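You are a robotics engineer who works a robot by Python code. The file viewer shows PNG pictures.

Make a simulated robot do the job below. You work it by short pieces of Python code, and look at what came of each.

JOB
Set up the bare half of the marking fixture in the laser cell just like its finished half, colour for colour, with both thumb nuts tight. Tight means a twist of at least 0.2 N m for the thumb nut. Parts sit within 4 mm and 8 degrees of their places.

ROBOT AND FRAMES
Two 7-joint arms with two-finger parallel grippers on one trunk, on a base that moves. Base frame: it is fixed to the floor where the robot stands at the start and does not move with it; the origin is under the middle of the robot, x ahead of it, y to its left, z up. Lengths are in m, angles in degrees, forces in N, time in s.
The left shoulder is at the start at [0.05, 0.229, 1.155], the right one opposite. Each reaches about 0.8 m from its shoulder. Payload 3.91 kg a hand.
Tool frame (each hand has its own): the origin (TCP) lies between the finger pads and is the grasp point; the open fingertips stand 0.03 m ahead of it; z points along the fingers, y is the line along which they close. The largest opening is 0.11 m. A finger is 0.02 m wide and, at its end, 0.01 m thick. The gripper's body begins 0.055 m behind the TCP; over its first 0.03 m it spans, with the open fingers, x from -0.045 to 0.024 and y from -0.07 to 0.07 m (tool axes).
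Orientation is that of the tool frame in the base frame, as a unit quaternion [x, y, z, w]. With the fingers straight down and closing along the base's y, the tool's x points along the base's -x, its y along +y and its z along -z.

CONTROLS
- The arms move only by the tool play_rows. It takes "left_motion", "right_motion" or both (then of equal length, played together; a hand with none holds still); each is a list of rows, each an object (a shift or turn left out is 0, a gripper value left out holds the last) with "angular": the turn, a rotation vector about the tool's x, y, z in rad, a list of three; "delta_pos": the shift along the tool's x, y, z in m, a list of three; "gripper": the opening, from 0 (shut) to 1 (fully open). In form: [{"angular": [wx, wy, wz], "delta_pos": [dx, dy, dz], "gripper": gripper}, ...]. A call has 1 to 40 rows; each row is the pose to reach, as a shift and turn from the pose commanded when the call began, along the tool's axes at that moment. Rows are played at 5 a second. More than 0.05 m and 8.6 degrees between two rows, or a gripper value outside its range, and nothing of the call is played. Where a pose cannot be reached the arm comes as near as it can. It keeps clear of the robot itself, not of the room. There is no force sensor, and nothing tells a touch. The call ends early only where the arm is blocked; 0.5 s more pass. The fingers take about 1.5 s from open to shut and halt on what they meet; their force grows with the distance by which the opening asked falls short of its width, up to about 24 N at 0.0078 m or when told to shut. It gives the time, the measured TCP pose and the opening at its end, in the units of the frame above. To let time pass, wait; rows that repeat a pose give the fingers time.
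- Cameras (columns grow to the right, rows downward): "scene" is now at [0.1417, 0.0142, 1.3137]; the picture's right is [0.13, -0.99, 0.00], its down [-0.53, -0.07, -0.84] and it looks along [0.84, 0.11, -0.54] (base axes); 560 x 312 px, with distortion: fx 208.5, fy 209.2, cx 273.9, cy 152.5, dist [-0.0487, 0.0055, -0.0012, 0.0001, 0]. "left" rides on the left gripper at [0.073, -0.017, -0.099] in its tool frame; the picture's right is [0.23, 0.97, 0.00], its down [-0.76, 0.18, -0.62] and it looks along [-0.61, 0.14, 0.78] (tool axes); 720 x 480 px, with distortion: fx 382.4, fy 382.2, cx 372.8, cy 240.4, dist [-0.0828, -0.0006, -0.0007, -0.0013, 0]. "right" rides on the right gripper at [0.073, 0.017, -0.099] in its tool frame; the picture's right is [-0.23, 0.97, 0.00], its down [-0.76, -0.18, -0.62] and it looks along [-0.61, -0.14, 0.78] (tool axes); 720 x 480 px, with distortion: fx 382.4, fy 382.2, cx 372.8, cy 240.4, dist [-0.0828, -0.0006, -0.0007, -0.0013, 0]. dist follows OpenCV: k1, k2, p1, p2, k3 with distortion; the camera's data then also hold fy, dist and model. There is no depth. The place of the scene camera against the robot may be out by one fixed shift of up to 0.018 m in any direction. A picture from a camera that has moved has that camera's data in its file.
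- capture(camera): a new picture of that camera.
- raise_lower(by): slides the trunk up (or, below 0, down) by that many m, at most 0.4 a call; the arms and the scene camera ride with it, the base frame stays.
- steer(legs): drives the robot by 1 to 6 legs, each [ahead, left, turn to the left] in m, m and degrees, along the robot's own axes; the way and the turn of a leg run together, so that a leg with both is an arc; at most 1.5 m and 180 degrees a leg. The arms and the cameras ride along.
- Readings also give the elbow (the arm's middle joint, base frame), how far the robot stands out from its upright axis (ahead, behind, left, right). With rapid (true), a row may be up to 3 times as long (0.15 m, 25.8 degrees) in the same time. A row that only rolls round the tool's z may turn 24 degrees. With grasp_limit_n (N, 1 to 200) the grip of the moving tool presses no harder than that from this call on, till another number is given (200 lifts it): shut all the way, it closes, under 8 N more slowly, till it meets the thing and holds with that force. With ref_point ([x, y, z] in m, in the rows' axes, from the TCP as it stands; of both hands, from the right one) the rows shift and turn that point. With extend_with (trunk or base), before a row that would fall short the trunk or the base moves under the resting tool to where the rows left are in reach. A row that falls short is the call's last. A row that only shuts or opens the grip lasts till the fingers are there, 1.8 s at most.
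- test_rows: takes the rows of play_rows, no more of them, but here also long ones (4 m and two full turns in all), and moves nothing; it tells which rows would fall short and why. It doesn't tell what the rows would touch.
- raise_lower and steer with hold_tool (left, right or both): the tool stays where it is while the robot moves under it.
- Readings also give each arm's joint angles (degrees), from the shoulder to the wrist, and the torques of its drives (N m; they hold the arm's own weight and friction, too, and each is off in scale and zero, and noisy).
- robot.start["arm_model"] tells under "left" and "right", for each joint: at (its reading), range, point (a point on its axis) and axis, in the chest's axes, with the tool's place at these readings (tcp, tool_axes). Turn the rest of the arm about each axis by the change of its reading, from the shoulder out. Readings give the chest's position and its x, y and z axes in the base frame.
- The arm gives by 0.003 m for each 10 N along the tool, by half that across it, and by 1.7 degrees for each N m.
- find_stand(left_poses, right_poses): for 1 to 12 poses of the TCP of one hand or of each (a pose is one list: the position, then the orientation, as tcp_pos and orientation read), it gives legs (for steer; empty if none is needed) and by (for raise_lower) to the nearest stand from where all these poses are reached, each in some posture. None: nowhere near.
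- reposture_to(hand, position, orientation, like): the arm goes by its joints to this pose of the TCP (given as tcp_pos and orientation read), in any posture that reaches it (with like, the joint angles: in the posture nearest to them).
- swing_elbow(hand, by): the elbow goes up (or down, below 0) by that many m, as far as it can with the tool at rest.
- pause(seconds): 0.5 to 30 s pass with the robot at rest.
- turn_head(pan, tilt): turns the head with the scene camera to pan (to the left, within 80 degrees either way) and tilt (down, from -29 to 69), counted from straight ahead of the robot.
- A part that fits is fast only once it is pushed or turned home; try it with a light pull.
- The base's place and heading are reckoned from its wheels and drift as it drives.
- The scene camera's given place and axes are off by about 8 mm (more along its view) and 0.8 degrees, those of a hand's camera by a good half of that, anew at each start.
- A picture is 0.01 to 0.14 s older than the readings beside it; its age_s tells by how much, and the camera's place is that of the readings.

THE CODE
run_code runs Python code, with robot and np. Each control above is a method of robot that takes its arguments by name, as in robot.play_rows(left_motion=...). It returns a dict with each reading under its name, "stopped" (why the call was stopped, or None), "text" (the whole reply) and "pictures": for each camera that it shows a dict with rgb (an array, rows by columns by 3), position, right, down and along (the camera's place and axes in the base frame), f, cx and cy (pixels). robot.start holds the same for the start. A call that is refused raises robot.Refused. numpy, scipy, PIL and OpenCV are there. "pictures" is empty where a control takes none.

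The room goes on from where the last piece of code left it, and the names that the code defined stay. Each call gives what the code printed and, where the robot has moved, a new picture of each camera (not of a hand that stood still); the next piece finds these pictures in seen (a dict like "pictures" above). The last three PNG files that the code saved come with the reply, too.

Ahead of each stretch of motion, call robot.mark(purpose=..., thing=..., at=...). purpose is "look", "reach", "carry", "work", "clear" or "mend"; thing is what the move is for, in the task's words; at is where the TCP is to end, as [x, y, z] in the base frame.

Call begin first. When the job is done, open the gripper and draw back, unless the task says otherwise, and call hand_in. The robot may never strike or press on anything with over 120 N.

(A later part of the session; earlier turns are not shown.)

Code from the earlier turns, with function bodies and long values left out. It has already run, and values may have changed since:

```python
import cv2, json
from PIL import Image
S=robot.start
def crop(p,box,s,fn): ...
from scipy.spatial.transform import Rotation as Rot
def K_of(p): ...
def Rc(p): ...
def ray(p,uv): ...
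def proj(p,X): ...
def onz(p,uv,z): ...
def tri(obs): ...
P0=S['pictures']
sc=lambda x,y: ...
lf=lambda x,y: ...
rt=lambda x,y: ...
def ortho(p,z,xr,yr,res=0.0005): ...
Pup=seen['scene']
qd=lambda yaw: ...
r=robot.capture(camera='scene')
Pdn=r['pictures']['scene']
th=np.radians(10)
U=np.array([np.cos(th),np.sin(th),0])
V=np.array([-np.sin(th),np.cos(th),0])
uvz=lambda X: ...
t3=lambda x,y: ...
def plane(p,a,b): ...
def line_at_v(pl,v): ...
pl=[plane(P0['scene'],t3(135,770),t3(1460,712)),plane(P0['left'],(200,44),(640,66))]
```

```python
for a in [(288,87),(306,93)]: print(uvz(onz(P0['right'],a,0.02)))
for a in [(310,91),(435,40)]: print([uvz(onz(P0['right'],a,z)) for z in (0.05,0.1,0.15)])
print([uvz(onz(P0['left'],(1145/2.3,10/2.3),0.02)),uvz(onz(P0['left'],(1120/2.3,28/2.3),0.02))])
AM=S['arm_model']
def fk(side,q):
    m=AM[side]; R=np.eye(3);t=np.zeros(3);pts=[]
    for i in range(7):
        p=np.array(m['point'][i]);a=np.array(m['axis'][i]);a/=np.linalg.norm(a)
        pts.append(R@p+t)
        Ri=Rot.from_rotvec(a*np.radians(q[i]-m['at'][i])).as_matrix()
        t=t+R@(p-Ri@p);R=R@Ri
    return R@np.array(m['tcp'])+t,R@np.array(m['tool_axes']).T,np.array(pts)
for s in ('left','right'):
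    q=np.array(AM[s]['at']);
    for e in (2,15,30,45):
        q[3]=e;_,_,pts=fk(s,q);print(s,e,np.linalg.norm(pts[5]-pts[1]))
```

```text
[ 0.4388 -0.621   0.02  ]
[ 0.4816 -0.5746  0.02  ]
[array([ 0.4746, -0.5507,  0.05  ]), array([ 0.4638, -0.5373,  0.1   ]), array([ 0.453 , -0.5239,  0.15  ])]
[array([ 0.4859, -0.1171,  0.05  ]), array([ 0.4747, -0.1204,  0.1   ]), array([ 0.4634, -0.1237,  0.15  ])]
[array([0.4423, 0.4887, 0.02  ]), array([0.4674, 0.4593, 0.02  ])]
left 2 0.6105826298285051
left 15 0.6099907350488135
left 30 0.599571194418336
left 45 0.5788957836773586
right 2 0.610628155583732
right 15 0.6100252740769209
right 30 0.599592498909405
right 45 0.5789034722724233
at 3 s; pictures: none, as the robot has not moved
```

```python
from scipy.spatial.transform import Slerp
last=dict(S)
def upd(r):
    global last
    for k,v in r.items():
        if k not in('pictures',): last[k]=v
    return r
def meas(h): return np.array(last[h+'_tcp_pos'],float),Rot.from_quat(last[h+'_orientation'])
cmd={h:meas(h) for h in('left','right')}
DOWN=Rot.from_quat([0,1,0,0])
CELL=10.0
def W(u,v,z): return u*U+v*V+np.array([0,0,z])
def ori(yaw=0,lean=0,roll=0):
    # yaw about vertical relative to cell; lean>0: fingers point away from the camera side
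    return Rot.from_euler('z',CELL+yaw,degrees=True)*Rot.from_euler('y',-lean,degrees=True)*Rot.from_euler('x',roll,degrees=True)*DOWN
def make_rows(h,wps,start=None):
    # wps: list of dict(p,R,g,v(step m),w(step deg),n)
    p0,R0=start or cmd[h]; p,R=p0,R0; rows=[]; g=None; gprev=last[h+'_width']/0.11
    for w in wps:
        p1=np.array(w.get('p',p),float);R1=w.get('R',R)
        ang=np.degrees((R.inv()*R1).magnitude());d=np.linalg.norm(p1-p)
        n=w.get('n') or max(1,int(np.ceil(max(d/w.get('v',0.035),ang/w.get('w',7.5))-1e-6)))
        rv=(R.inv()*R1).as_rotvec()
        for i in range(1,n+1):
            s=i/n;pi=p+(p1-p)*s;Ri=R*Rot.from_rotvec(rv*s)
            row=dict(delta_pos=R0.inv().apply(pi-p0).tolist(),angular=(R0.inv()*Ri).as_rotvec().tolist())
            if 'g' in w: row['gripper']=float(np.clip(w['g']/0.11,0,1))
            rows.append(row)
        p,R=p1,R1
    return rows,(p,R)
def status(h):
    p,R=meas(h);e=(Rot.from_euler('z',-CELL,degrees=True)*R*DOWN.inv()).as_euler('ZYX',degrees=True)
    print(h,'t',last['t'],'uvz',uvz(p),'yaw/lean/roll',np.round([e[0],-e[1],e[2]],1),'w',last[h+'_width'],'meas-cmd mm',np.round(1000*uvz(p-cmd[h][0]),1),'\n   elbow',uvz(np.array(last[h+'_elbow'])),'q',last[h+'_joint angles'],'tq',last[h+'_joint torques'],'chest z',last['chest position'][2])
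def test(h,wps):
    rows,_=make_rows(h,wps)
    r=robot.test_rows(**{h+'_motion':rows});print(len(rows),r['text']);return r
r=test('right',[dict(p=[0.32,-0.17,1.12],R=Rot.from_euler('y',12,degrees=True)*DOWN)])
print(r.keys())
r=test('left',[dict(p=[0.38,0.17,1.10],R=DOWN)])
r=test('right',[dict(p=[0.62,-0.37,0.97],R=DOWN)])
r=test('right',[dict(p=[0.66,-0.37,0.97],R=DOWN)])
```

```text
4 every row is in reach
dict_keys(['stopped', 'text', 'every row is in reach', 'pictures'])
5 every row is in reach
14 right hand would fall short: row 14 (row 14: joint 7 at its end (1 is at the shoulder); short by 0.005 m and 0.0 degrees; another posture of the arm reaches the last pose; with extend_with the robot looks for a place from which the rows are in reach)
15 right hand would fall short: row 14, 15 (row 14: joint 7 at its end (1 is at the shoulder); short by 0.015 m and 0.0 degrees; no clear posture reaches the last pose from here; it does with the base 0.1 m ahead and 0.0 to the left; it does with the tool turned by [0.0, -30.0, 0.0] degrees about the base axes; with extend_with the robot looks for a place from which the rows are in reach)
at 3 s; pictures: scene
```

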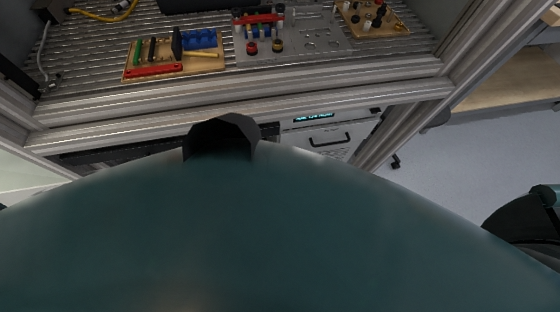

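```python
from scipy.optimize import least_squares
def chest_for(u0,v0,hd=0,z=1.155): return W(u0,v0,z),Rot.from_euler('z',CELL+hd,degrees=True)
def swivel(side,pts):
    s,e,w=pts[1],pts[3],pts[5];a=(w-s)/np.linalg.norm(w-s);up=np.array([0,0,1.])-a*a[2];up/=np.linalg.norm(up)
    out=np.cross(up,a)*(1 if side=='left' else -1);d=e-s
    return np.degrees(np.arctan2(d@up,d@out))
def ik(side,p,R,ch,sw,q0):
    c,Rch=ch;pl=Rch.inv().apply(p-c);Rl=Rch.inv()*R
    def f(q):
        t,M,pts=fk(side,q)
        return np.r_[(t-pl)*100,(Rl.inv()*Rot.from_matrix(M)).as_rotvec()*10,(swivel(side,pts)-sw)*0.02]
    lo=np.full(7,-400.);hi=-lo;lo[3]=9;hi[3]=170
    r=least_squares(f,q0,bounds=(lo,hi),x_scale=30,max_nfev=60);t,M,pts=fk(side,r.x)
    return r.x,np.linalg.norm(t-pl),c+Rch.apply(pts)
for s in('left','right'): print(s,swivel(s,fk(s,AM[s]['at'])[2]))
ch=chest_for(0.15,-0.14)
for side,T in dict(right=[(0.76,-0.50,0.955),(0.62,-0.50,0.955),(0.62,-0.39,0.96),(0.655,-0.195,1.0),(0.655,-0.31,1.0),(0.563,-0.22,0.98),(0.563,-0.22,1.08),(0.5,-0.3,1.1)],left=[(0.71,-0.251,0.98),(0.6,-0.251,0.98),(0.54,0.19,0.95),(0.61,0.23,0.95),(0.64,0.06,0.95)]).items():
  for sw in ((60,80) if side=='right' else (20,45)):
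    for t in T:
        q0=np.array(AM[side]['at']);q0[3]=60
        if side=='right': q0[6]=-150
        q,e,pts=ik(side,W(*t),ori(0),ch,sw,q0)
        print(side,sw,t,np.round(q),round(e,4),'elb',np.round(uvz(pts[3]),3))
q,e,pts=ik('right',W(0.655,-0.31,1.0),ori(-45),ch,70,np.array([120,20,-30,60,-20,100,-150.]));print(np.round(q))
```

```text
left 2.3650323401090327
right -1.8725263005047204
right 60 (0.76, -0.5, 0.955) [ 111.   24. -157.   47.  -33.   68. -181.] 0.0 elb [ 0.475 -0.486  1.239]
right 60 (0.62, -0.5, 0.955) [ 138.   34. -172.   95.  -42.   48. -167.] 0.0 elb [ 0.389 -0.539  1.333]
right 60 (0.62, -0.39, 0.96) [ 135.   24. -162.  101.  -43.   47. -151.] 0.0 elb [ 0.414 -0.491  1.344]
right 60 (0.655, -0.195, 1.0) [ 128.    2. -143.   81.  -36.   59. -136.] 0.0 elb [ 0.455 -0.37   1.332]
right 60 (0.655, -0.31, 1.0) [ 133.   15. -152.   90.  -37.   56. -147.] 0.0 elb [ 0.434 -0.44   1.347]
right 60 (0.563, -0.22, 0.98) [ 136.    8. -143.  108.  -43.   47. -123.] 0.0 elb [ 0.426 -0.403  1.365]
right 60 (0.563, -0.22, 1.08) [ 147.   11. -140.  104.  -33.   60. -130.] 0.0 elb [ 0.38  -0.418  1.403]
right 60 (0.5, -0.3, 1.1) [ 163.   22. -150.  121.  -32.   59. -136.] 0.0 elb [ 0.3   -0.477  1.429]
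right 80 (0.76, -0.5, 0.955) [ 113.   16. -176.   47.  -11.   65. -189.] 0.0 elb [ 0.483 -0.454  1.252]
right 80 (0.62, -0.5, 0.955) [ 138.   19. -186.   95.  -15.   41. -186.] 0.0 elb [ 0.41  -0.473  1.359]
right 80 (0.62, -0.39, 0.96) [ 138.    9. -176.  101.  -16.   39. -170.] 0.0 elb [ 0.418 -0.418  1.371]
right 80 (0.655, -0.195, 1.0) [ 134.   -9. -158.   81.  -12.   53. -151.] 0.0 elb [ 0.433 -0.314  1.353]
right 80 (0.655, -0.31, 1.0) [ 138.    2. -167.   90.  -13.   49. -163.] 0.0 elb [ 0.424 -0.375  1.371]
right 80 (0.563, -0.22, 0.98) [ 144.   -5. -156.  108.  -16.   38. -144.] 0.0 elb [ 0.396 -0.333  1.393]
right 80 (0.563, -0.22, 1.08) [ 155.   -1. -153.  104.  -12.   54. -148.] 0.0 elb [ 0.345 -0.352  1.429]
right 80 (0.5, -0.3, 1.1) [ 170.    7. -162.  121.  -12.   53. -156.] 0.0 elb [ 0.27  -0.398  1.456]
left 20 (0.71, -0.251, 0.98) [  93.  -29. -109.    9.  111.  -89.   38.] 0.0004 elb [ 0.46  -0.08   1.164]
left 20 (0.6, -0.251, 0.98) [ 103.   -8. -104.   69.  108.  -80.   74.] 0.0 elb [0.498 0.028 1.216]
left 20 (0.54, 0.19, 0.95) [ 130.   66. -141.  117.   98.  -72.   42.] 0.0 elb [0.315 0.367 1.232]
left 20 (0.61, 0.23, 0.95) [ 119.   61. -131.   97.  102.  -74.   29.] 0.0 elb [0.348 0.354 1.221]
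left 20 (0.64, 0.06, 0.95) [ 107.   39. -116.   95.  102.  -74.   51.] 0.0 elb [0.442 0.272 1.22 ]
left 45 (0.71, -0.251, 0.98) [  95.  -30. -133.    9.  135.  -88.   37.] 0.0004 elb [ 0.46  -0.081  1.165]
left 45 (0.6, -0.251, 0.98) [ 115.  -13. -123.   69.  130.  -67.   67.] 0.0 elb [0.474 0.002 1.273]
left 45 (0.54, 0.19, 0.95) [ 146.   47. -168.  117.  114.  -51.   35.] 0.0 elb [0.335 0.313 1.323]
left 45 (0.61, 0.23, 0.95) [ 136.   46. -162.   97.  121.  -56.   22.] 0.0 elb [0.367 0.307 1.299]
left 45 (0.64, 0.06, 0.95) [ 124.   28. -143.   95.  122.  -56.   43.] 0.0 elb [0.442 0.223 1.297]
[ 136.    9. -160.   90.  -26.   52. -109.]
at 3 s; pictures: none, as the robot has not moved
```

```python
pairs=[((1070,380),(213,158),0.935),((960,383),(352,160),0.935),((536,393),(910,192),0.925),((342,428),(1150,153),0.928),((125,433),(1423,167),0.928),((558,458),(872,88),0.922),((82,466),(1472,115),0.922),((1160,268),(110,348),0.935),((1217,252),(44,372),0.93),((1218,287),(25,292),0.955),((692,362),(682,195),0.965)]
Xs=np.array([onz(P0['left'],lf(*b),z) for a,b,z in pairs]);us=np.array([sc(*a) for a,b,z in pairs])
def adj(p,x):
    q=dict(p);M=Rc(p);q['position']=p['position']+M@x[:3];M2=M@Rot.from_rotvec(x[3:6]).as_matrix();q['right'],q['down'],q['along']=M2.T;return q
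r=least_squares(lambda x:np.r_[(proj(adj(P0['scene'],x),Xs)-us).ravel(),x[:3]/0.01,x[3:]/0.015],np.zeros(6));print(r.x,r.fun)
SC0=adj(P0['scene'],r.x)
for nm,a in dict(spA=(1108,222),spB=(1215,314),nutA=(1160,272),nutB=(1160,212),wA=(1217,256),wB=(1210,209),p1=(1132,190),p2=(1165,245),p3=(1315,280),m1=(1262,295),m2=(1275,240),red=(1255,194),gold=(1365,316),c1=(1170,345),c2=(1432,335),c3=(1275,177),c4=(1058,186),post=((1385/3-140)*5,(608/3-110)*5),wall=((1120/3-140)*5,(340/3-110)*5)).items():
    print(nm,uvz(onz(SC0,sc(*a),0.922)))
for nm,a in dict(studL=(880,285),studR=(1055,280),h2=(992,333),slot3=(945,215),plateFR=(1165,415),plateFL=(612,432)).items():
    print(nm,uvz(onz(SC0,sc(*a),0.935)))
def clear_post(pts,side):
    seg=np.vstack([np.linspace(pts[1],pts[3],12),np.linspace(pts[3],pts[5],12)]);s=np.array([uvz(x) for x in seg])
    du=np.maximum(0,np.maximum(0.41-s[:,0],s[:,0]-0.53));dv=np.maximum(0,s[:,1]+0.555) if side=='right' else np.maximum(0,0.437-s[:,1])
    return np.hypot(du,dv).min()
def inlim(side,q,m=3,skip7=True):
    rg=np.array(AM[side]['range']);ok=(q>rg[:,0]+m)&(q<rg[:,1]-m);return ok[:6].all() if skip7 else ok.all()
for z0 in(1.155,1.27):
 for v0 in(-0.14,-0.08,-0.02):
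  for t in[(0.745,-0.49,0.955),(0.62,-0.50,0.955),(0.62,-0.50,1.04),(0.62,-0.39,1.04),(0.563,-0.28,1.04)]:
    out=[]
    q0=np.array([100,40,-90,60,-70,100,-170.])
    for sw in(-60,-45,-30,0,30,45,60):
        q,e,pts=ik('right',W(*t),ori(0),chest_for(0.15,v0,0,z0),sw,q0)
        out.append(f"{sw}:{clear_post(pts,'right'):.3f}" if e<0.001 and inlim('right',q) else '   -   ')
    print(z0,v0,t,' '.join(out))
```

```text
[ 0.0108 -0.0038 -0.014   0.001   0.0215 -0.0144] [ 0.1912  0.1396  0.0159  0.353   0.1424  0.4353  0.4021 -0.2062  0.162  -0.3639  0.1241  0.0142 -0.5289  0.886   0.2485 -0.0958  0.6678  0.2985 -0.4596
 -0.4454 -0.4986 -1.0895  1.0809 -0.3776 -1.4039  0.0676  1.4314 -0.9569]
spA [ 0.7458 -0.3865  0.922 ]
spB [ 0.6359 -0.4124  0.922 ]
nutA [ 0.6829 -0.3969  0.922 ]
nutB [ 0.7584 -0.4325  0.922 ]
wA [ 0.7005 -0.4474  0.922 ]
wB [ 0.7616 -0.4737  0.922 ]
p1 [ 0.7902 -0.4248  0.922 ]
p2 [ 0.7151 -0.4158  0.922 ]
p3 [ 0.67   -0.5029  0.922 ]
m1 [ 0.6547 -0.4555  0.922 ]
m2 [ 0.719  -0.5017  0.922 ]
red [ 0.7823 -0.5215  0.922 ]
gold [ 0.6297 -0.5137  0.922 ]
c1 [ 0.6065 -0.3676  0.922 ]
c2 [ 0.6086 -0.5468  0.922 ]
c3 [ 0.8076 -0.5527  0.922 ]
c4 [ 0.7973 -0.3682  0.922 ]
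post [ 0.4942 -0.5736  0.922 ]
wall [ 1.1452 -0.6236  0.922 ]
studL [ 0.6568 -0.1941  0.935 ]
studR [ 0.6586 -0.3102  0.935 ]
h2 [ 0.6065 -0.2512  0.935 ]
slot3 [ 0.7379 -0.2597  0.935 ]
plateFR [ 0.5324 -0.3255  0.935 ]
plateFL [ 0.5318 -0.0226  0.935 ]
1.155 -0.14 (0.745, -0.49, 0.955)    -    -45:0.039 -30:0.019 0:0.003 30:0.019 45:0.038    -   
1.155 -0.14 (0.62, -0.5, 0.955)    -       -    -30:0.000 0:0.000 30:0.000    -       -   
1.155 -0.14 (0.62, -0.5, 1.04)    -       -       -    0:0.000    -       -       -   
1.155 -0.14 (0.62, -0.39, 1.04)    -       -       -    0:0.000 30:0.003    -       -   
1.155 -0.14 (0.563, -0.28, 1.04)    -       -       -    0:0.000 30:0.026 45:0.062    -   
1.155 -0.08 (0.745, -0.49, 0.955) -60:0.094 -45:0.079 -30:0.067 0:0.055 30:0.067 45:0.078    -   
1.155 -0.08 (0.62, -0.5, 0.955)    -       -    -30:0.008 0:0.000    -       -       -   
1.155 -0.08 (0.62, -0.5, 1.04)    -       -       -    0:0.000    -       -       -   
1.155 -0.08 (0.62, -0.39, 1.04)    -       -       -    0:0.015 30:0.044    -       -   
1.155 -0.08 (0.563, -0.28, 1.04)    -       -       -    0:0.019 30:0.057    -       -   
1.155 -0.02 (0.745, -0.49, 0.955) -60:0.126 -45:0.117 -30:0.110 0:0.104 30:0.110 45:0.117    -   
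1.155 -0.02 (0.62, -0.5, 0.955)    -       -    -30:0.046 0:0.030    -       -       -   
1.155 -0.02 (0.62, -0.5, 1.04)    -       -       -    0:0.033    -       -       -   
1.155 -0.02 (0.62, -0.39, 1.04)    -       -       -    0:0.060    -       -       -   
1.155 -0.02 (0.563, -0.28, 1.04)    -       -       -    0:0.063 30:0.104    -       -   
1.27 -0.14 (0.745, -0.49, 0.955) -60:0.073 -45:0.054 -30:0.036 0:0.019 30:0.031 45:0.046    -   
1.27 -0.14 (0.62, -0.5, 0.955)    -    -45:0.010 -30:0.000 0:0.000 30:0.000    -       -   
1.27 -0.14 (0.62, -0.5, 1.04)    -       -    -30:0.000 0:0.000 30:0.000    -       -   
1.27 -0.14 (0.62, -0.39, 1.04)    -       -    -30:0.001 0:0.000 30:0.000    -       -   
1.27 -0.14 (0.563, -0.28, 1.04)    -       -    -30:0.027 0:0.000 30:0.033 45:0.071    -   
1.27 -0.08 (0.745, -0.49, 0.955) -60:0.103 -45:0.092 -30:0.081 0:0.072 30:0.078 45:0.087    -   
1.27 -0.08 (0.62, -0.5, 0.955)    -    -45:0.044 -30:0.021 0:0.000 30:0.000    -       -   
1.27 -0.08 (0.62, -0.5, 1.04)    -       -    -30:0.011 0:0.000    -       -       -   
1.27 -0.08 (0.62, -0.39, 1.04)    -       -    -30:0.038 0:0.014 30:0.026    -       -   
1.27 -0.08 (0.563, -0.28, 1.04)    -       -    -30:0.052 0:0.017 30:0.051    -       -   
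1.27 -0.02 (0.745, -0.49, 0.955) -60:0.139 -45:0.136 -30:0.133 0:0.130 30:0.132 45:0.135    -   
1.27 -0.02 (0.62, -0.5, 0.955) -60:0.075 -45:0.065 -30:0.057 0:0.037 30:0.042    -       -   
1.27 -0.02 (0.62, -0.5, 1.04)    -       -    -30:0.048 0:0.031    -       -       -   
1.27 -0.02 (0.62, -0.39, 1.04)    -       -    -30:0.082 0:0.059 30:0.071    -       -   
1.27 -0.02 (0.563, -0.28, 1.04)    -       -    -30:0.095 0:0.062 30:0.082    -       -
at 3 s; pictures: none, as the robot has not moved
```

```python
LOG=[]
def keep(r,tag=''):
    for k,p in r.get('pictures',{}).items():
        p=dict(p);p['cam']=k;p['tag']=tag;p['t']=last['t']
        if k in('left','right'): p['tcp']=meas(k);p['cmd']=cmd[k];p['w']=last[k+'_width']
        LOG.append(p)
def go(left=None,right=None,**kw):
    rows={};ends={}
    for h,w in(('left',left),('right',right)):
        if w: rows[h],ends[h]=make_rows(h,w)
    n=max(len(x) for x in rows.values())
    for h in rows: rows[h]+= [rows[h][-1]]*(n-len(rows[h]))
    r=upd(robot.play_rows(**{h+'_motion':x for h,x in rows.items()},**kw))
    if r['stopped']:
        print('STOPPED',r['stopped']);print(r['text'])
        for h in rows: cmd[h]=meas(h)
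    else:
        for h in rows: cmd[h]=ends[h]
    for h in rows: status(h)
    return r
def snap(cam='left',tag=''):
    r=upd(robot.capture(camera=cam));keep(r,tag);print('pic',len(LOG)-1);return LOG[-1]
Rr=Rot.from_euler('y',14,degrees=True)*DOWN
wl=[dict(p=[0.38,0.20,1.10],R=Rot.from_euler('z',20,degrees=True)*DOWN,n=8)];wr=[dict(p=[0.22,-0.30,0.98],R=Rr,n=8)]
test('left',wl);test('right',wr)
```

```text
8 every row is in reach
8 every row is in reach
at 3 s; pictures: scene
```

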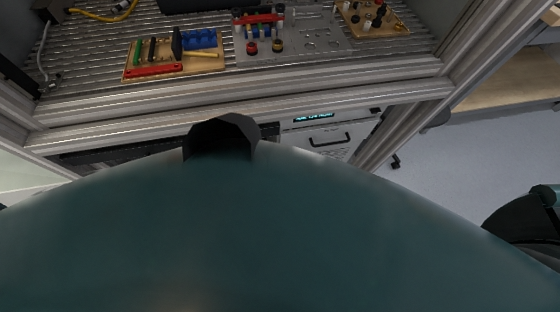

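```python
robot.mark(purpose='look',thing='room for the base at the laser cell',at=[0.38,0.20,1.10])
r=go(left=wl,right=wr)
print(r['pictures'].keys())
L1=snap('left','pre');R1=snap('right','base')
print(last['stands out'])
```

```text
left t 5.2 uvz [0.4074 0.1301 1.0997] yaw/lean/roll [9.7 0.  0.1] w 0.1102 meas-cmd mm [-1.6 -0.8 -0.3] 
   elbow [0.3044 0.4109 1.2659] q [123.7, 51.0, -103.6, 116.2, 114.4, -92.7, 82.9] tq [10.27, -2.74, 5.92, -2.81, 0.04, 0.02, 0.08] chest z 1.1551
right t 5.2 uvz [ 0.163  -0.3366  0.9796] yaw/lean/roll [-10.  -14.    0.2] w 0.1099 meas-cmd mm [-1.5 -3.  -0.4] 
   elbow [-0.0162 -0.5419  1.1551] q [103.2, 88.6, -100.8, 143.8, -76.2, 98.9, -123.8] tq [6.46, -2.13, 4.69, 0.09, 0.19, 0.09, 0.1] chest z 1.1551
dict_keys([])
pic 0
pic 1
[0.426, 0.295, 0.522, 0.6]
at 5 s; pictures: scene, right, left
```

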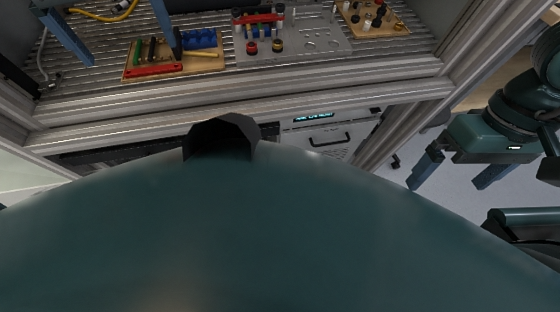

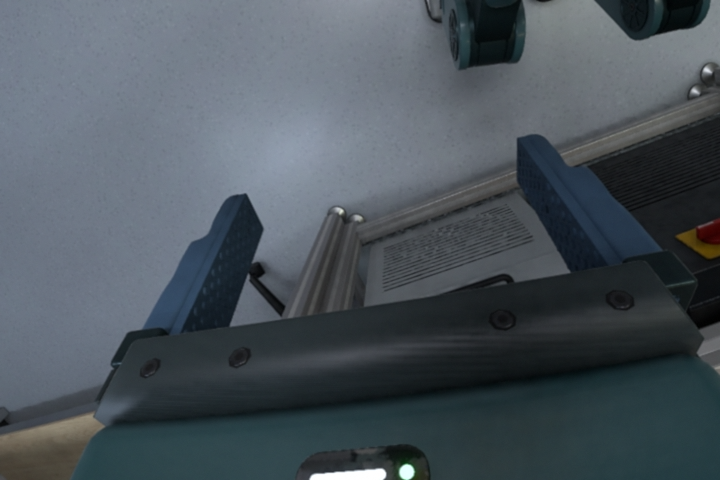

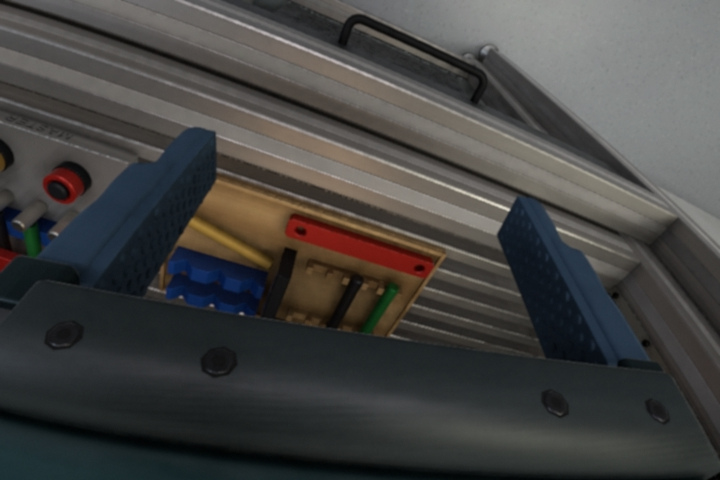

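```python
crop(R1,(400,0,720,130),5,'a.png')
for a in [(460,68),(520,61),(640,39),(700,25),(450,30),(525,25)]: print(a,[np.round(onz(R1,a,z)[:2],3) for z in(0.05,0.08,0.12,0.18)])
for o in([(P0['left'],(378,10)),(L1,(354,18))],[(P0['left'],(487,16)),(L1,(484,74))],[(P0['right'],(288,85)),(R1,(337,211))],[(P0['right'],(306,92)),(R1,(357,218))],[(P0['right'],(222,144)),(R1,(257,269))]):
    X,e=tri(o);print(uvz(X),e)
for a in [(362,226),(510,172),(600,140),(710,97)]: print([np.round(uvz(onz(R1,a,z)),3) for z in(0.05,0.1,0.15)])
```

```text
(460, 68) [array([ 0.208, -0.126]), array([ 0.207, -0.131]), array([ 0.206, -0.137]), array([ 0.204, -0.146])]
(520, 61) [array([0.222, 0.023]), array([0.22 , 0.015]), array([0.218, 0.003]), array([ 0.215, -0.015])]
(640, 39) [array([0.223, 0.33 ]), array([0.221, 0.313]), array([0.219, 0.289]), array([0.216, 0.254])]
(700, 25) [array([0.211, 0.495]), array([0.21 , 0.473]), array([0.208, 0.443]), array([0.206, 0.398])]
(450, 30) [array([ 0.117, -0.137]), array([ 0.118, -0.141]), array([ 0.12 , -0.147]), array([ 0.123, -0.156])]
(525, 25) [array([0.141, 0.044]), array([0.142, 0.034]), array([0.143, 0.022]), array([0.145, 0.003])]
[0.3951 0.1063 0.798 ] [array([0.1, 0. ]), array([-0.2, -0.1])]
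[0.3973 0.2636 0.7479] [array([ 0. , -0.1]), array([-0.1,  0.1])]
[ 0.4447 -0.6379 -0.0455] [array([ 0., -0.]), array([-0.,  0.])]
[ 0.4936 -0.5917 -0.0536] [array([ 0.4, -0.4]), array([-0.4,  0.4])]
[ 0.5363 -0.993  -0.047 ] [array([ 0.2, -0.1]), array([-0.2,  0.1])]
[array([ 0.488, -0.561,  0.05 ]), array([ 0.47 , -0.549,  0.1  ]), array([ 0.452, -0.537,  0.15 ])]
[array([ 0.489, -0.115,  0.05 ]), array([ 0.472, -0.124,  0.1  ]), array([ 0.454, -0.134,  0.15 ])]
[array([0.492, 0.138, 0.05 ]), array([0.474, 0.116, 0.1  ]), array([0.456, 0.095, 0.15 ])]
[array([0.484, 0.454, 0.05 ]), array([0.466, 0.417, 0.1  ]), array([0.449, 0.381, 0.15 ])]
at 5 s; pictures: a.png
```

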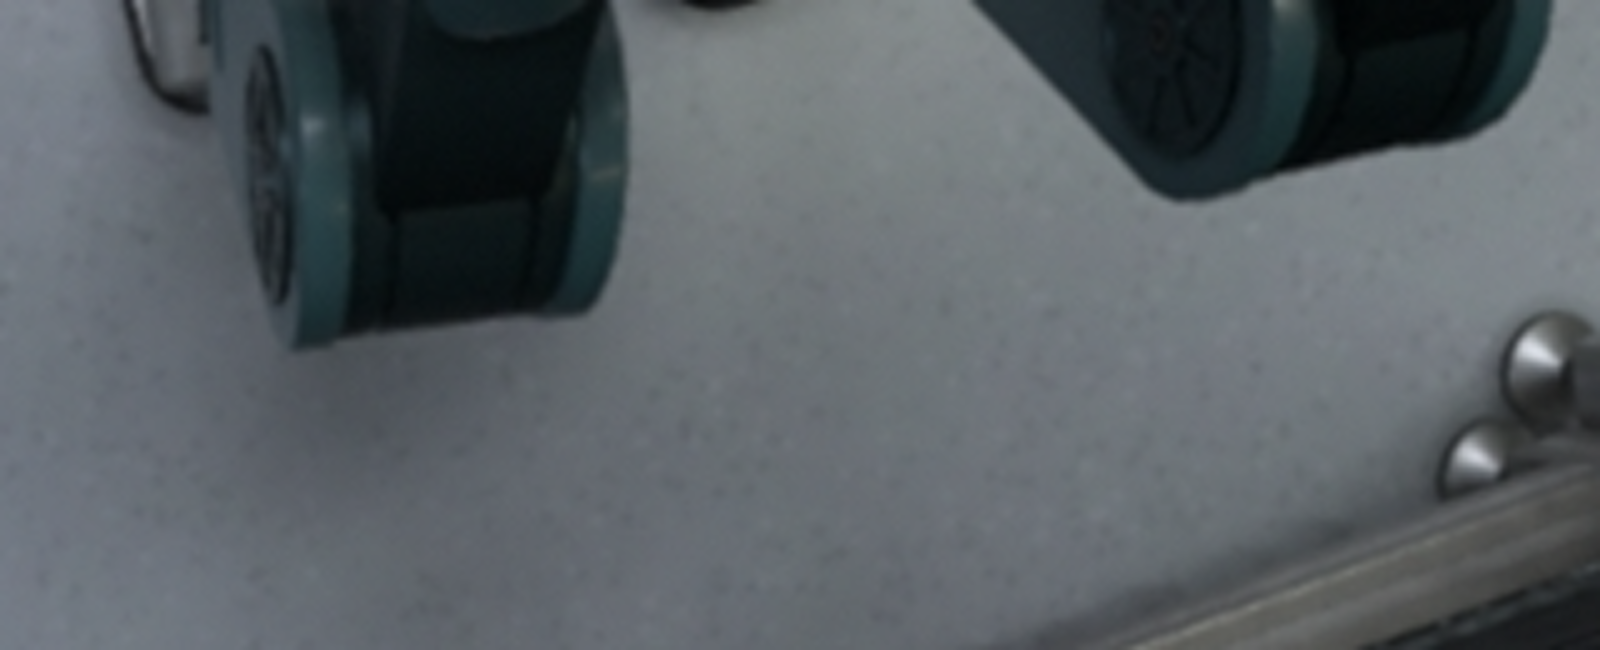

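```python
robot.mark(purpose='look',thing='way to the right of the laser cell',at=last['left_tcp_pos'])
upd(robot.turn_head(pan=-62,tilt=22))
p=snap('scene','right side');crop(p,(0,0,560,312),2.5,'a.png')
for z0 in(1.155,1.24):
  for t in[(0.785,-0.52,0.955),(0.63,-0.51,0.955),(0.63,-0.41,1.04),(0.563,-0.22,0.98),(0.563,-0.28,1.04),(0.655,-0.195,1.03),(0.72,-0.25,0.98),(0.64,0.06,0.95),(0.54,0.19,0.95),(0.61,0.23,0.95),(0.61,0.23,1.04)]:
    out=[]
    q0=np.array([100,40,-90,90,100,-90,60.])
    for sw in(-40,-20,0,25):
        q,e,pts=ik('left',W(*t),ori(0),chest_for(0.16,-0.40,-20,z0),sw,q0);q0=q
        out.append(str(np.round(q).astype(int).tolist())+('' if e<0.001 and inlim('left',q,0,False) else 'X'))
    print(z0,t,' '.join(out))
```

```text
pic 2
1.155 (0.785, -0.52, 0.955) [78, 1, -51, 36, 51, -101, 47] [83, 4, -71, 36, 71, -95, 50] [89, 5, -90, 36, 90, -89, 51] [96, 4, -115, 36, 114, -81, 49]
1.155 (0.63, -0.51, 0.955) [62, 13, -53, 89, 59, -116, 79]X [74, 20, -71, 89, 75, -103, 85] [89, 22, -91, 89, 89, -89, 87] [107, 18, -115, 89, 107, -72, 85]
1.155 (0.63, -0.41, 1.04) [65, 26, -43, 103, 73, -128, 82]X [80, 36, -63, 103, 86, -112, 85] [99, 40, -87, 103, 98, -96, 84] [122, 35, -118, 103, 114, -77, 79]
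1.155 (0.563, -0.22, 0.98) [24, 52, -6, 133, 76, -128, 69]X [33, 70, -23, 133, 85, -110, 72] [98, 81, -96, 133, 93, -91, 72] [159, 64, -165, 133, 103, -68, 69]X
1.155 (0.563, -0.28, 1.04) [51, 46, -25, 129, 88, -132, 87]X [68, 61, -49, 129, 96, -114, 86] [107, 67, -93, 129, 103, -96, 83] [149, 56, -142, 129, 114, -74, 75]
1.155 (0.655, -0.195, 1.03) [43, 55, -15, 112, 75, -129, 55]X [60, 70, -42, 112, 88, -112, 57] [113, 75, -104, 112, 98, -95, 56] [154, 61, -158, 112, 113, -75, 51]X
1.155 (0.72, -0.25, 0.98) [51, 45, -29, 96, 63, -120, 48]X [66, 56, -54, 96, 78, -106, 54] [93, 61, -91, 96, 91, -91, 55] [124, 53, -135, 96, 108, -73, 52]
1.155 (0.64, 0.06, 0.95) [169, 120, -139, 95, 60, -117, 4]X [144, 110, -130, 95, 75, -104, 10] [96, 103, -97, 95, 89, -89, 12] [30, 109, -51, 95, 106, -70, 10]
1.155 (0.54, 0.19, 0.95) [143, 125, -107, 88, 58, -115, -20]X [119, 122, -102, 88, 74, -103, -14] [93, 120, -94, 88, 89, -89, -12] [59, 121, -82, 88, 107, -71, -15]
1.155 (0.61, 0.23, 0.95) [160, 112, -123, 63, 54, -109, -28] [133, 107, -115, 63, 72, -99, -23] [96, 104, -96, 63, 89, -89, -21] [45, 106, -69, 63, 111, -76, -23]
1.155 (0.61, 0.23, 1.04) [152, 103, -113, 61, 58, -117, -27]X [105, 102, -83, 61, 77, -107, -23] [63, 105, -59, 61, 94, -97, -22] [30, 112, -51, 61, 116, -84, -25]
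1.24 (0.785, -0.52, 0.955) [72, -1, -53, 30, 49, -91, 44] [76, 2, -72, 30, 68, -86, 47] [81, 2, -92, 30, 88, -81, 48] [87, 1, -116, 30, 112, -75, 47]
1.24 (0.63, -0.51, 0.955) [54, 14, -56, 86, 52, -107, 76] [67, 20, -75, 86, 68, -95, 83] [81, 21, -95, 86, 82, -82, 86] [98, 16, -119, 86, 100, -64, 86]
1.24 (0.63, -0.41, 1.04) [54, 28, -45, 105, 62, -120, 77]X [69, 37, -66, 105, 77, -105, 83] [89, 40, -90, 105, 89, -89, 85] [113, 35, -121, 105, 104, -69, 82]
1.24 (0.563, -0.22, 0.98) [7, 48, -5, 132, 58, -119, 58]X [14, 65, -20, 132, 69, -102, 67] [56, 79, -69, 132, 77, -85, 72] [134, 68, -156, 132, 85, -62, 76]X
1.24 (0.563, -0.28, 1.04) [32, 46, -23, 131, 70, -125, 76]X [49, 61, -45, 131, 80, -108, 81] [88, 68, -90, 131, 88, -89, 83] [133, 58, -142, 131, 98, -66, 82]
1.24 (0.655, -0.195, 1.03) [27, 51, -10, 113, 63, -121, 48]X [38, 67, -31, 113, 76, -105, 54] [83, 76, -85, 113, 87, -88, 57] [138, 65, -153, 113, 101, -67, 55]X
1.24 (0.72, -0.25, 0.98) [39, 43, -27, 95, 54, -112, 44] [53, 54, -51, 95, 70, -98, 51] [77, 60, -86, 95, 83, -84, 55] [109, 54, -130, 95, 100, -65, 54]
1.24 (0.64, 0.06, 0.95) [168, 128, -144, 92, 52, -108, 0] [152, 116, -145, 92, 67, -95, 7] [126, 105, -135, 92, 81, -81, 11] [41, 100, -68, 92, 98, -63, 12]
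1.24 (0.54, 0.19, 0.95) [149, 132, -117, 85, 51, -106, -24] [130, 126, -117, 85, 67, -94, -17] [108, 120, -114, 85, 82, -81, -13] [74, 115, -102, 85, 100, -64, -13]
1.24 (0.61, 0.23, 0.95) [165, 119, -132, 60, 50, -99, -30] [148, 112, -134, 60, 68, -91, -25] [126, 106, -130, 60, 85, -81, -22] [75, 100, -102, 60, 107, -68, -24]
1.24 (0.61, 0.23, 1.04) [159, 112, -123, 63, 54, -109, -27] [132, 107, -114, 63, 72, -100, -23] [94, 104, -94, 63, 89, -89, -21] [44, 106, -68, 63, 111, -76, -23]
at 7 s; pictures: scene, a.png
```

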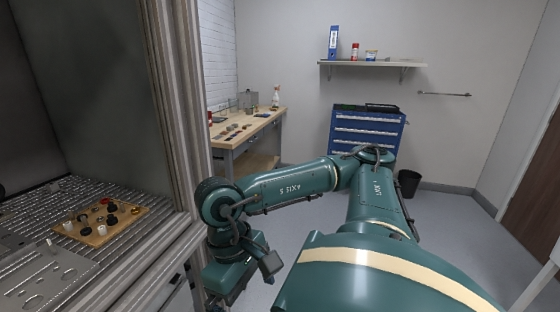

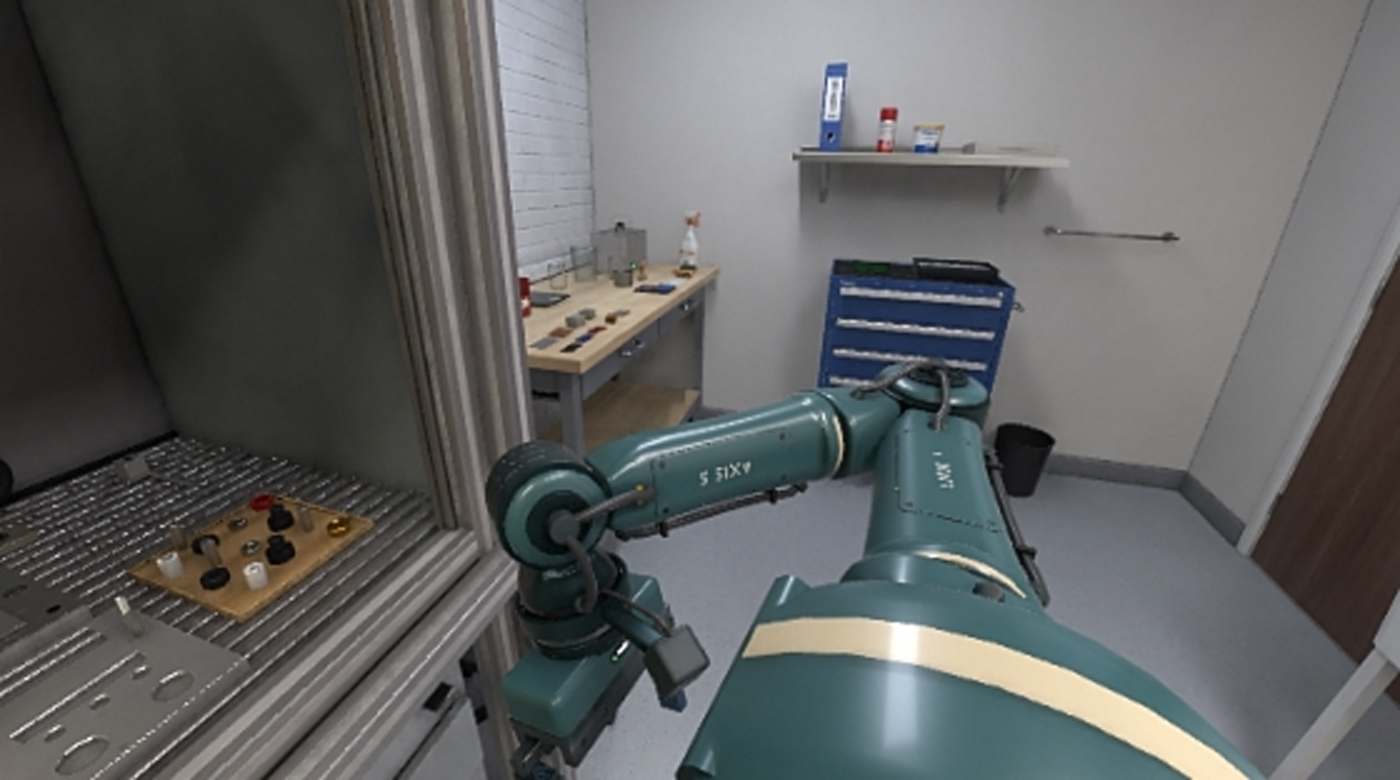

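```python
print(onz(p,(550,265),0.75),onz(p,(510,305),0.4))
robot.mark(purpose='reach',thing='marking fixture',at=[0.636,-0.235,1.10])
r=upd(robot.steer(legs=[[0.258,-0.345,-10]]))
print(r['text'])
for h in('left','right'): cmd[h]=meas(h);status(h)
upd(robot.turn_head(pan=38,tilt=38))
A1=snap('left','arrive');snap('scene','arrive');
```

```text
[-0.5165 -0.9299  0.75  ] [-0.5811 -1.0572  0.4   ]
t: 10.6
left_tcp_pos: [0.6349, -0.2483, 1.0992]
left_orientation: [-0.086, 0.996, 0.0, 0.0]
left_width: 0.1102
left_joint angles: [123.7, 51.0, -103.6, 116.1, 114.4, -92.8, 83.1]
left_joint torques: [10.41, -2.36, 5.48, -2.41, 0.04, 0.17, 0.12]
left_elbow: [0.5318, 0.0337, 1.2678]
right_tcp_pos: [0.3914, -0.7149, 0.9795]
right_orientation: [0.087, 0.989, 0.011, -0.121]
right_width: 0.1099
right_joint angles: [103.2, 88.6, -100.8, 143.9, -76.2, 99.0, -123.7]
right_joint torques: [5.89, -2.23, 4.43, -0.04, 0.1, -0.02, 0.07]
right_elbow: [0.2125, -0.9238, 1.1563]
trunk travel left (down, up): [-0.375, 0.128]
robot x, y, heading: [0.2321, -0.3799, -10.0]
stands out: [0.426, 0.295, 0.522, 0.6]
chest position: [0.2289, -0.3791, 1.1557]
chest axes: [[0.9848, -0.1739, 0.0004], [0.1739, 0.9848, -0.0002], [-0.0003, 0.0003, 1.0]]
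head pan, tilt: [-62.0, 22.0]
left t 10.6 uvz [ 0.5821 -0.3548  1.0992] yaw/lean/roll [-0.1 -0.   0. ] w 0.1102 meas-cmd mm [0. 0. 0.] 
   elbow [ 0.5296 -0.0592  1.2678] q [123.7, 51.0, -103.6, 116.1, 114.4, -92.8, 83.1] tq [10.41, -2.36, 5.48, -2.41, 0.04, 0.17, 0.12] chest z 1.1557
right t 10.6 uvz [ 0.2613 -0.772   0.9795] yaw/lean/roll [-20. -14.   0.] w 0.1099 meas-cmd mm [0. 0. 0.] 
   elbow [ 0.0489 -0.9467  1.1563] q [103.2, 88.6, -100.8, 143.9, -76.2, 99.0, -123.7] tq [5.89, -2.23, 4.43, -0.04, 0.1, -0.02, 0.07] chest z 1.1557
pic 3
pic 4
at 13 s; pictures: scene, right, left
```

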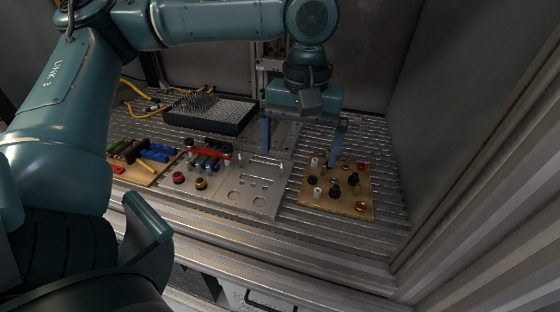

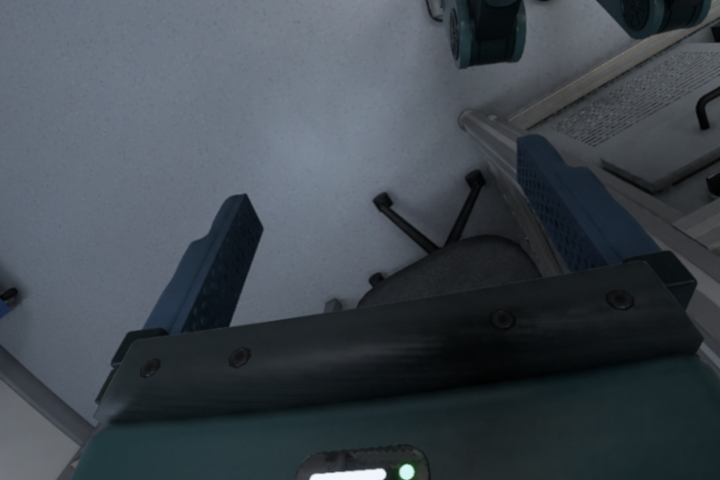

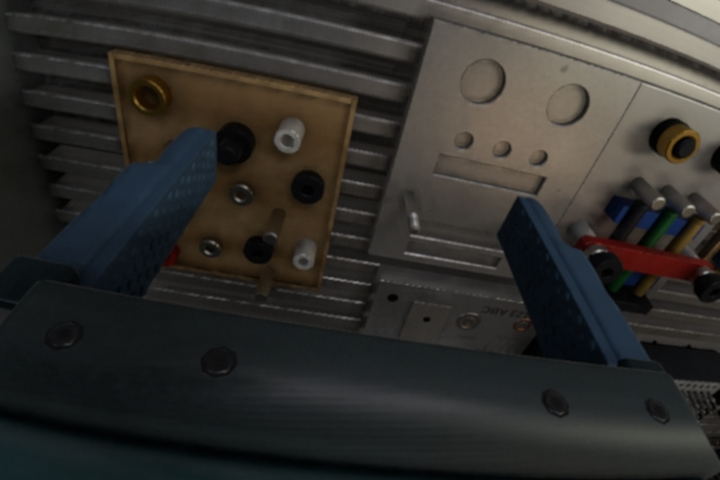

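```python
def view(p,box,s,fn,gam=0.7,marks=None,lines=None,step=None,ret=False):
    im=p['rgb'] if isinstance(p,dict) else p
    x0,y0,x1,y1=[int(a) for a in box];x0=max(x0,0);y0=max(y0,0);x1=min(x1,im.shape[1]);y1=min(y1,im.shape[0])
    c=cv2.resize(np.ascontiguousarray(im[y0:y1,x0:x1]),None,fx=s,fy=s,interpolation=cv2.INTER_CUBIC)
    c=(255*(c/255.)**gam).astype(np.uint8).copy()
    T=lambda x,y:(int(round((x-x0+.5)*s-.5)),int(round((y-y0+.5)*s-.5)))
    step=step or (10 if s>=5 else 20)
    for x in range((x0//step+1)*step,x1,step):
        a=T(x,y0)[0];cv2.line(c,(a,0),(a,8),(255,255,0),1);cv2.putText(c,str(x),(a-14,22),0,0.42,(255,255,0),1,cv2.LINE_AA)
    for y in range((y0//step+1)*step,y1,step):
        a=T(x0,y)[1];cv2.line(c,(0,a),(8,a),(255,255,0),1);cv2.putText(c,str(y),(10,a+4),0,0.42,(255,255,0),1,cv2.LINE_AA)
    for m in (marks if marks is not None else []): cv2.drawMarker(c,T(*m),(0,255,255),cv2.MARKER_CROSS,9,1)
    for l in (lines or []):
        col=(0,255,0)
        if isinstance(l,tuple): l,col=l
        pts=np.round(((np.array(l)-[x0,y0]+.5)*s-.5)*16).astype(np.int32);cv2.polylines(c,[pts],False,col,1,cv2.LINE_AA,4)
    if ret: return c
    Image.fromarray(c).save(fn)
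view(A1,(100,35,370,305),5,'a.png')
view(A1,(360,10,720,320),4,'b.png')
view(LOG[4],(90,110,400,240),5,'c.png')
b=snap('left','dup');print(np.abs(b['rgb'].astype(float)-A1['rgb']).mean(),b['position'],A1['position'])
```

```text
pic 5
2.145654899691358 [ 0.5676 -0.2794  1.1979] [ 0.5676 -0.2794  1.1979]
at 13 s; pictures: a.png, b.png, c.png
```

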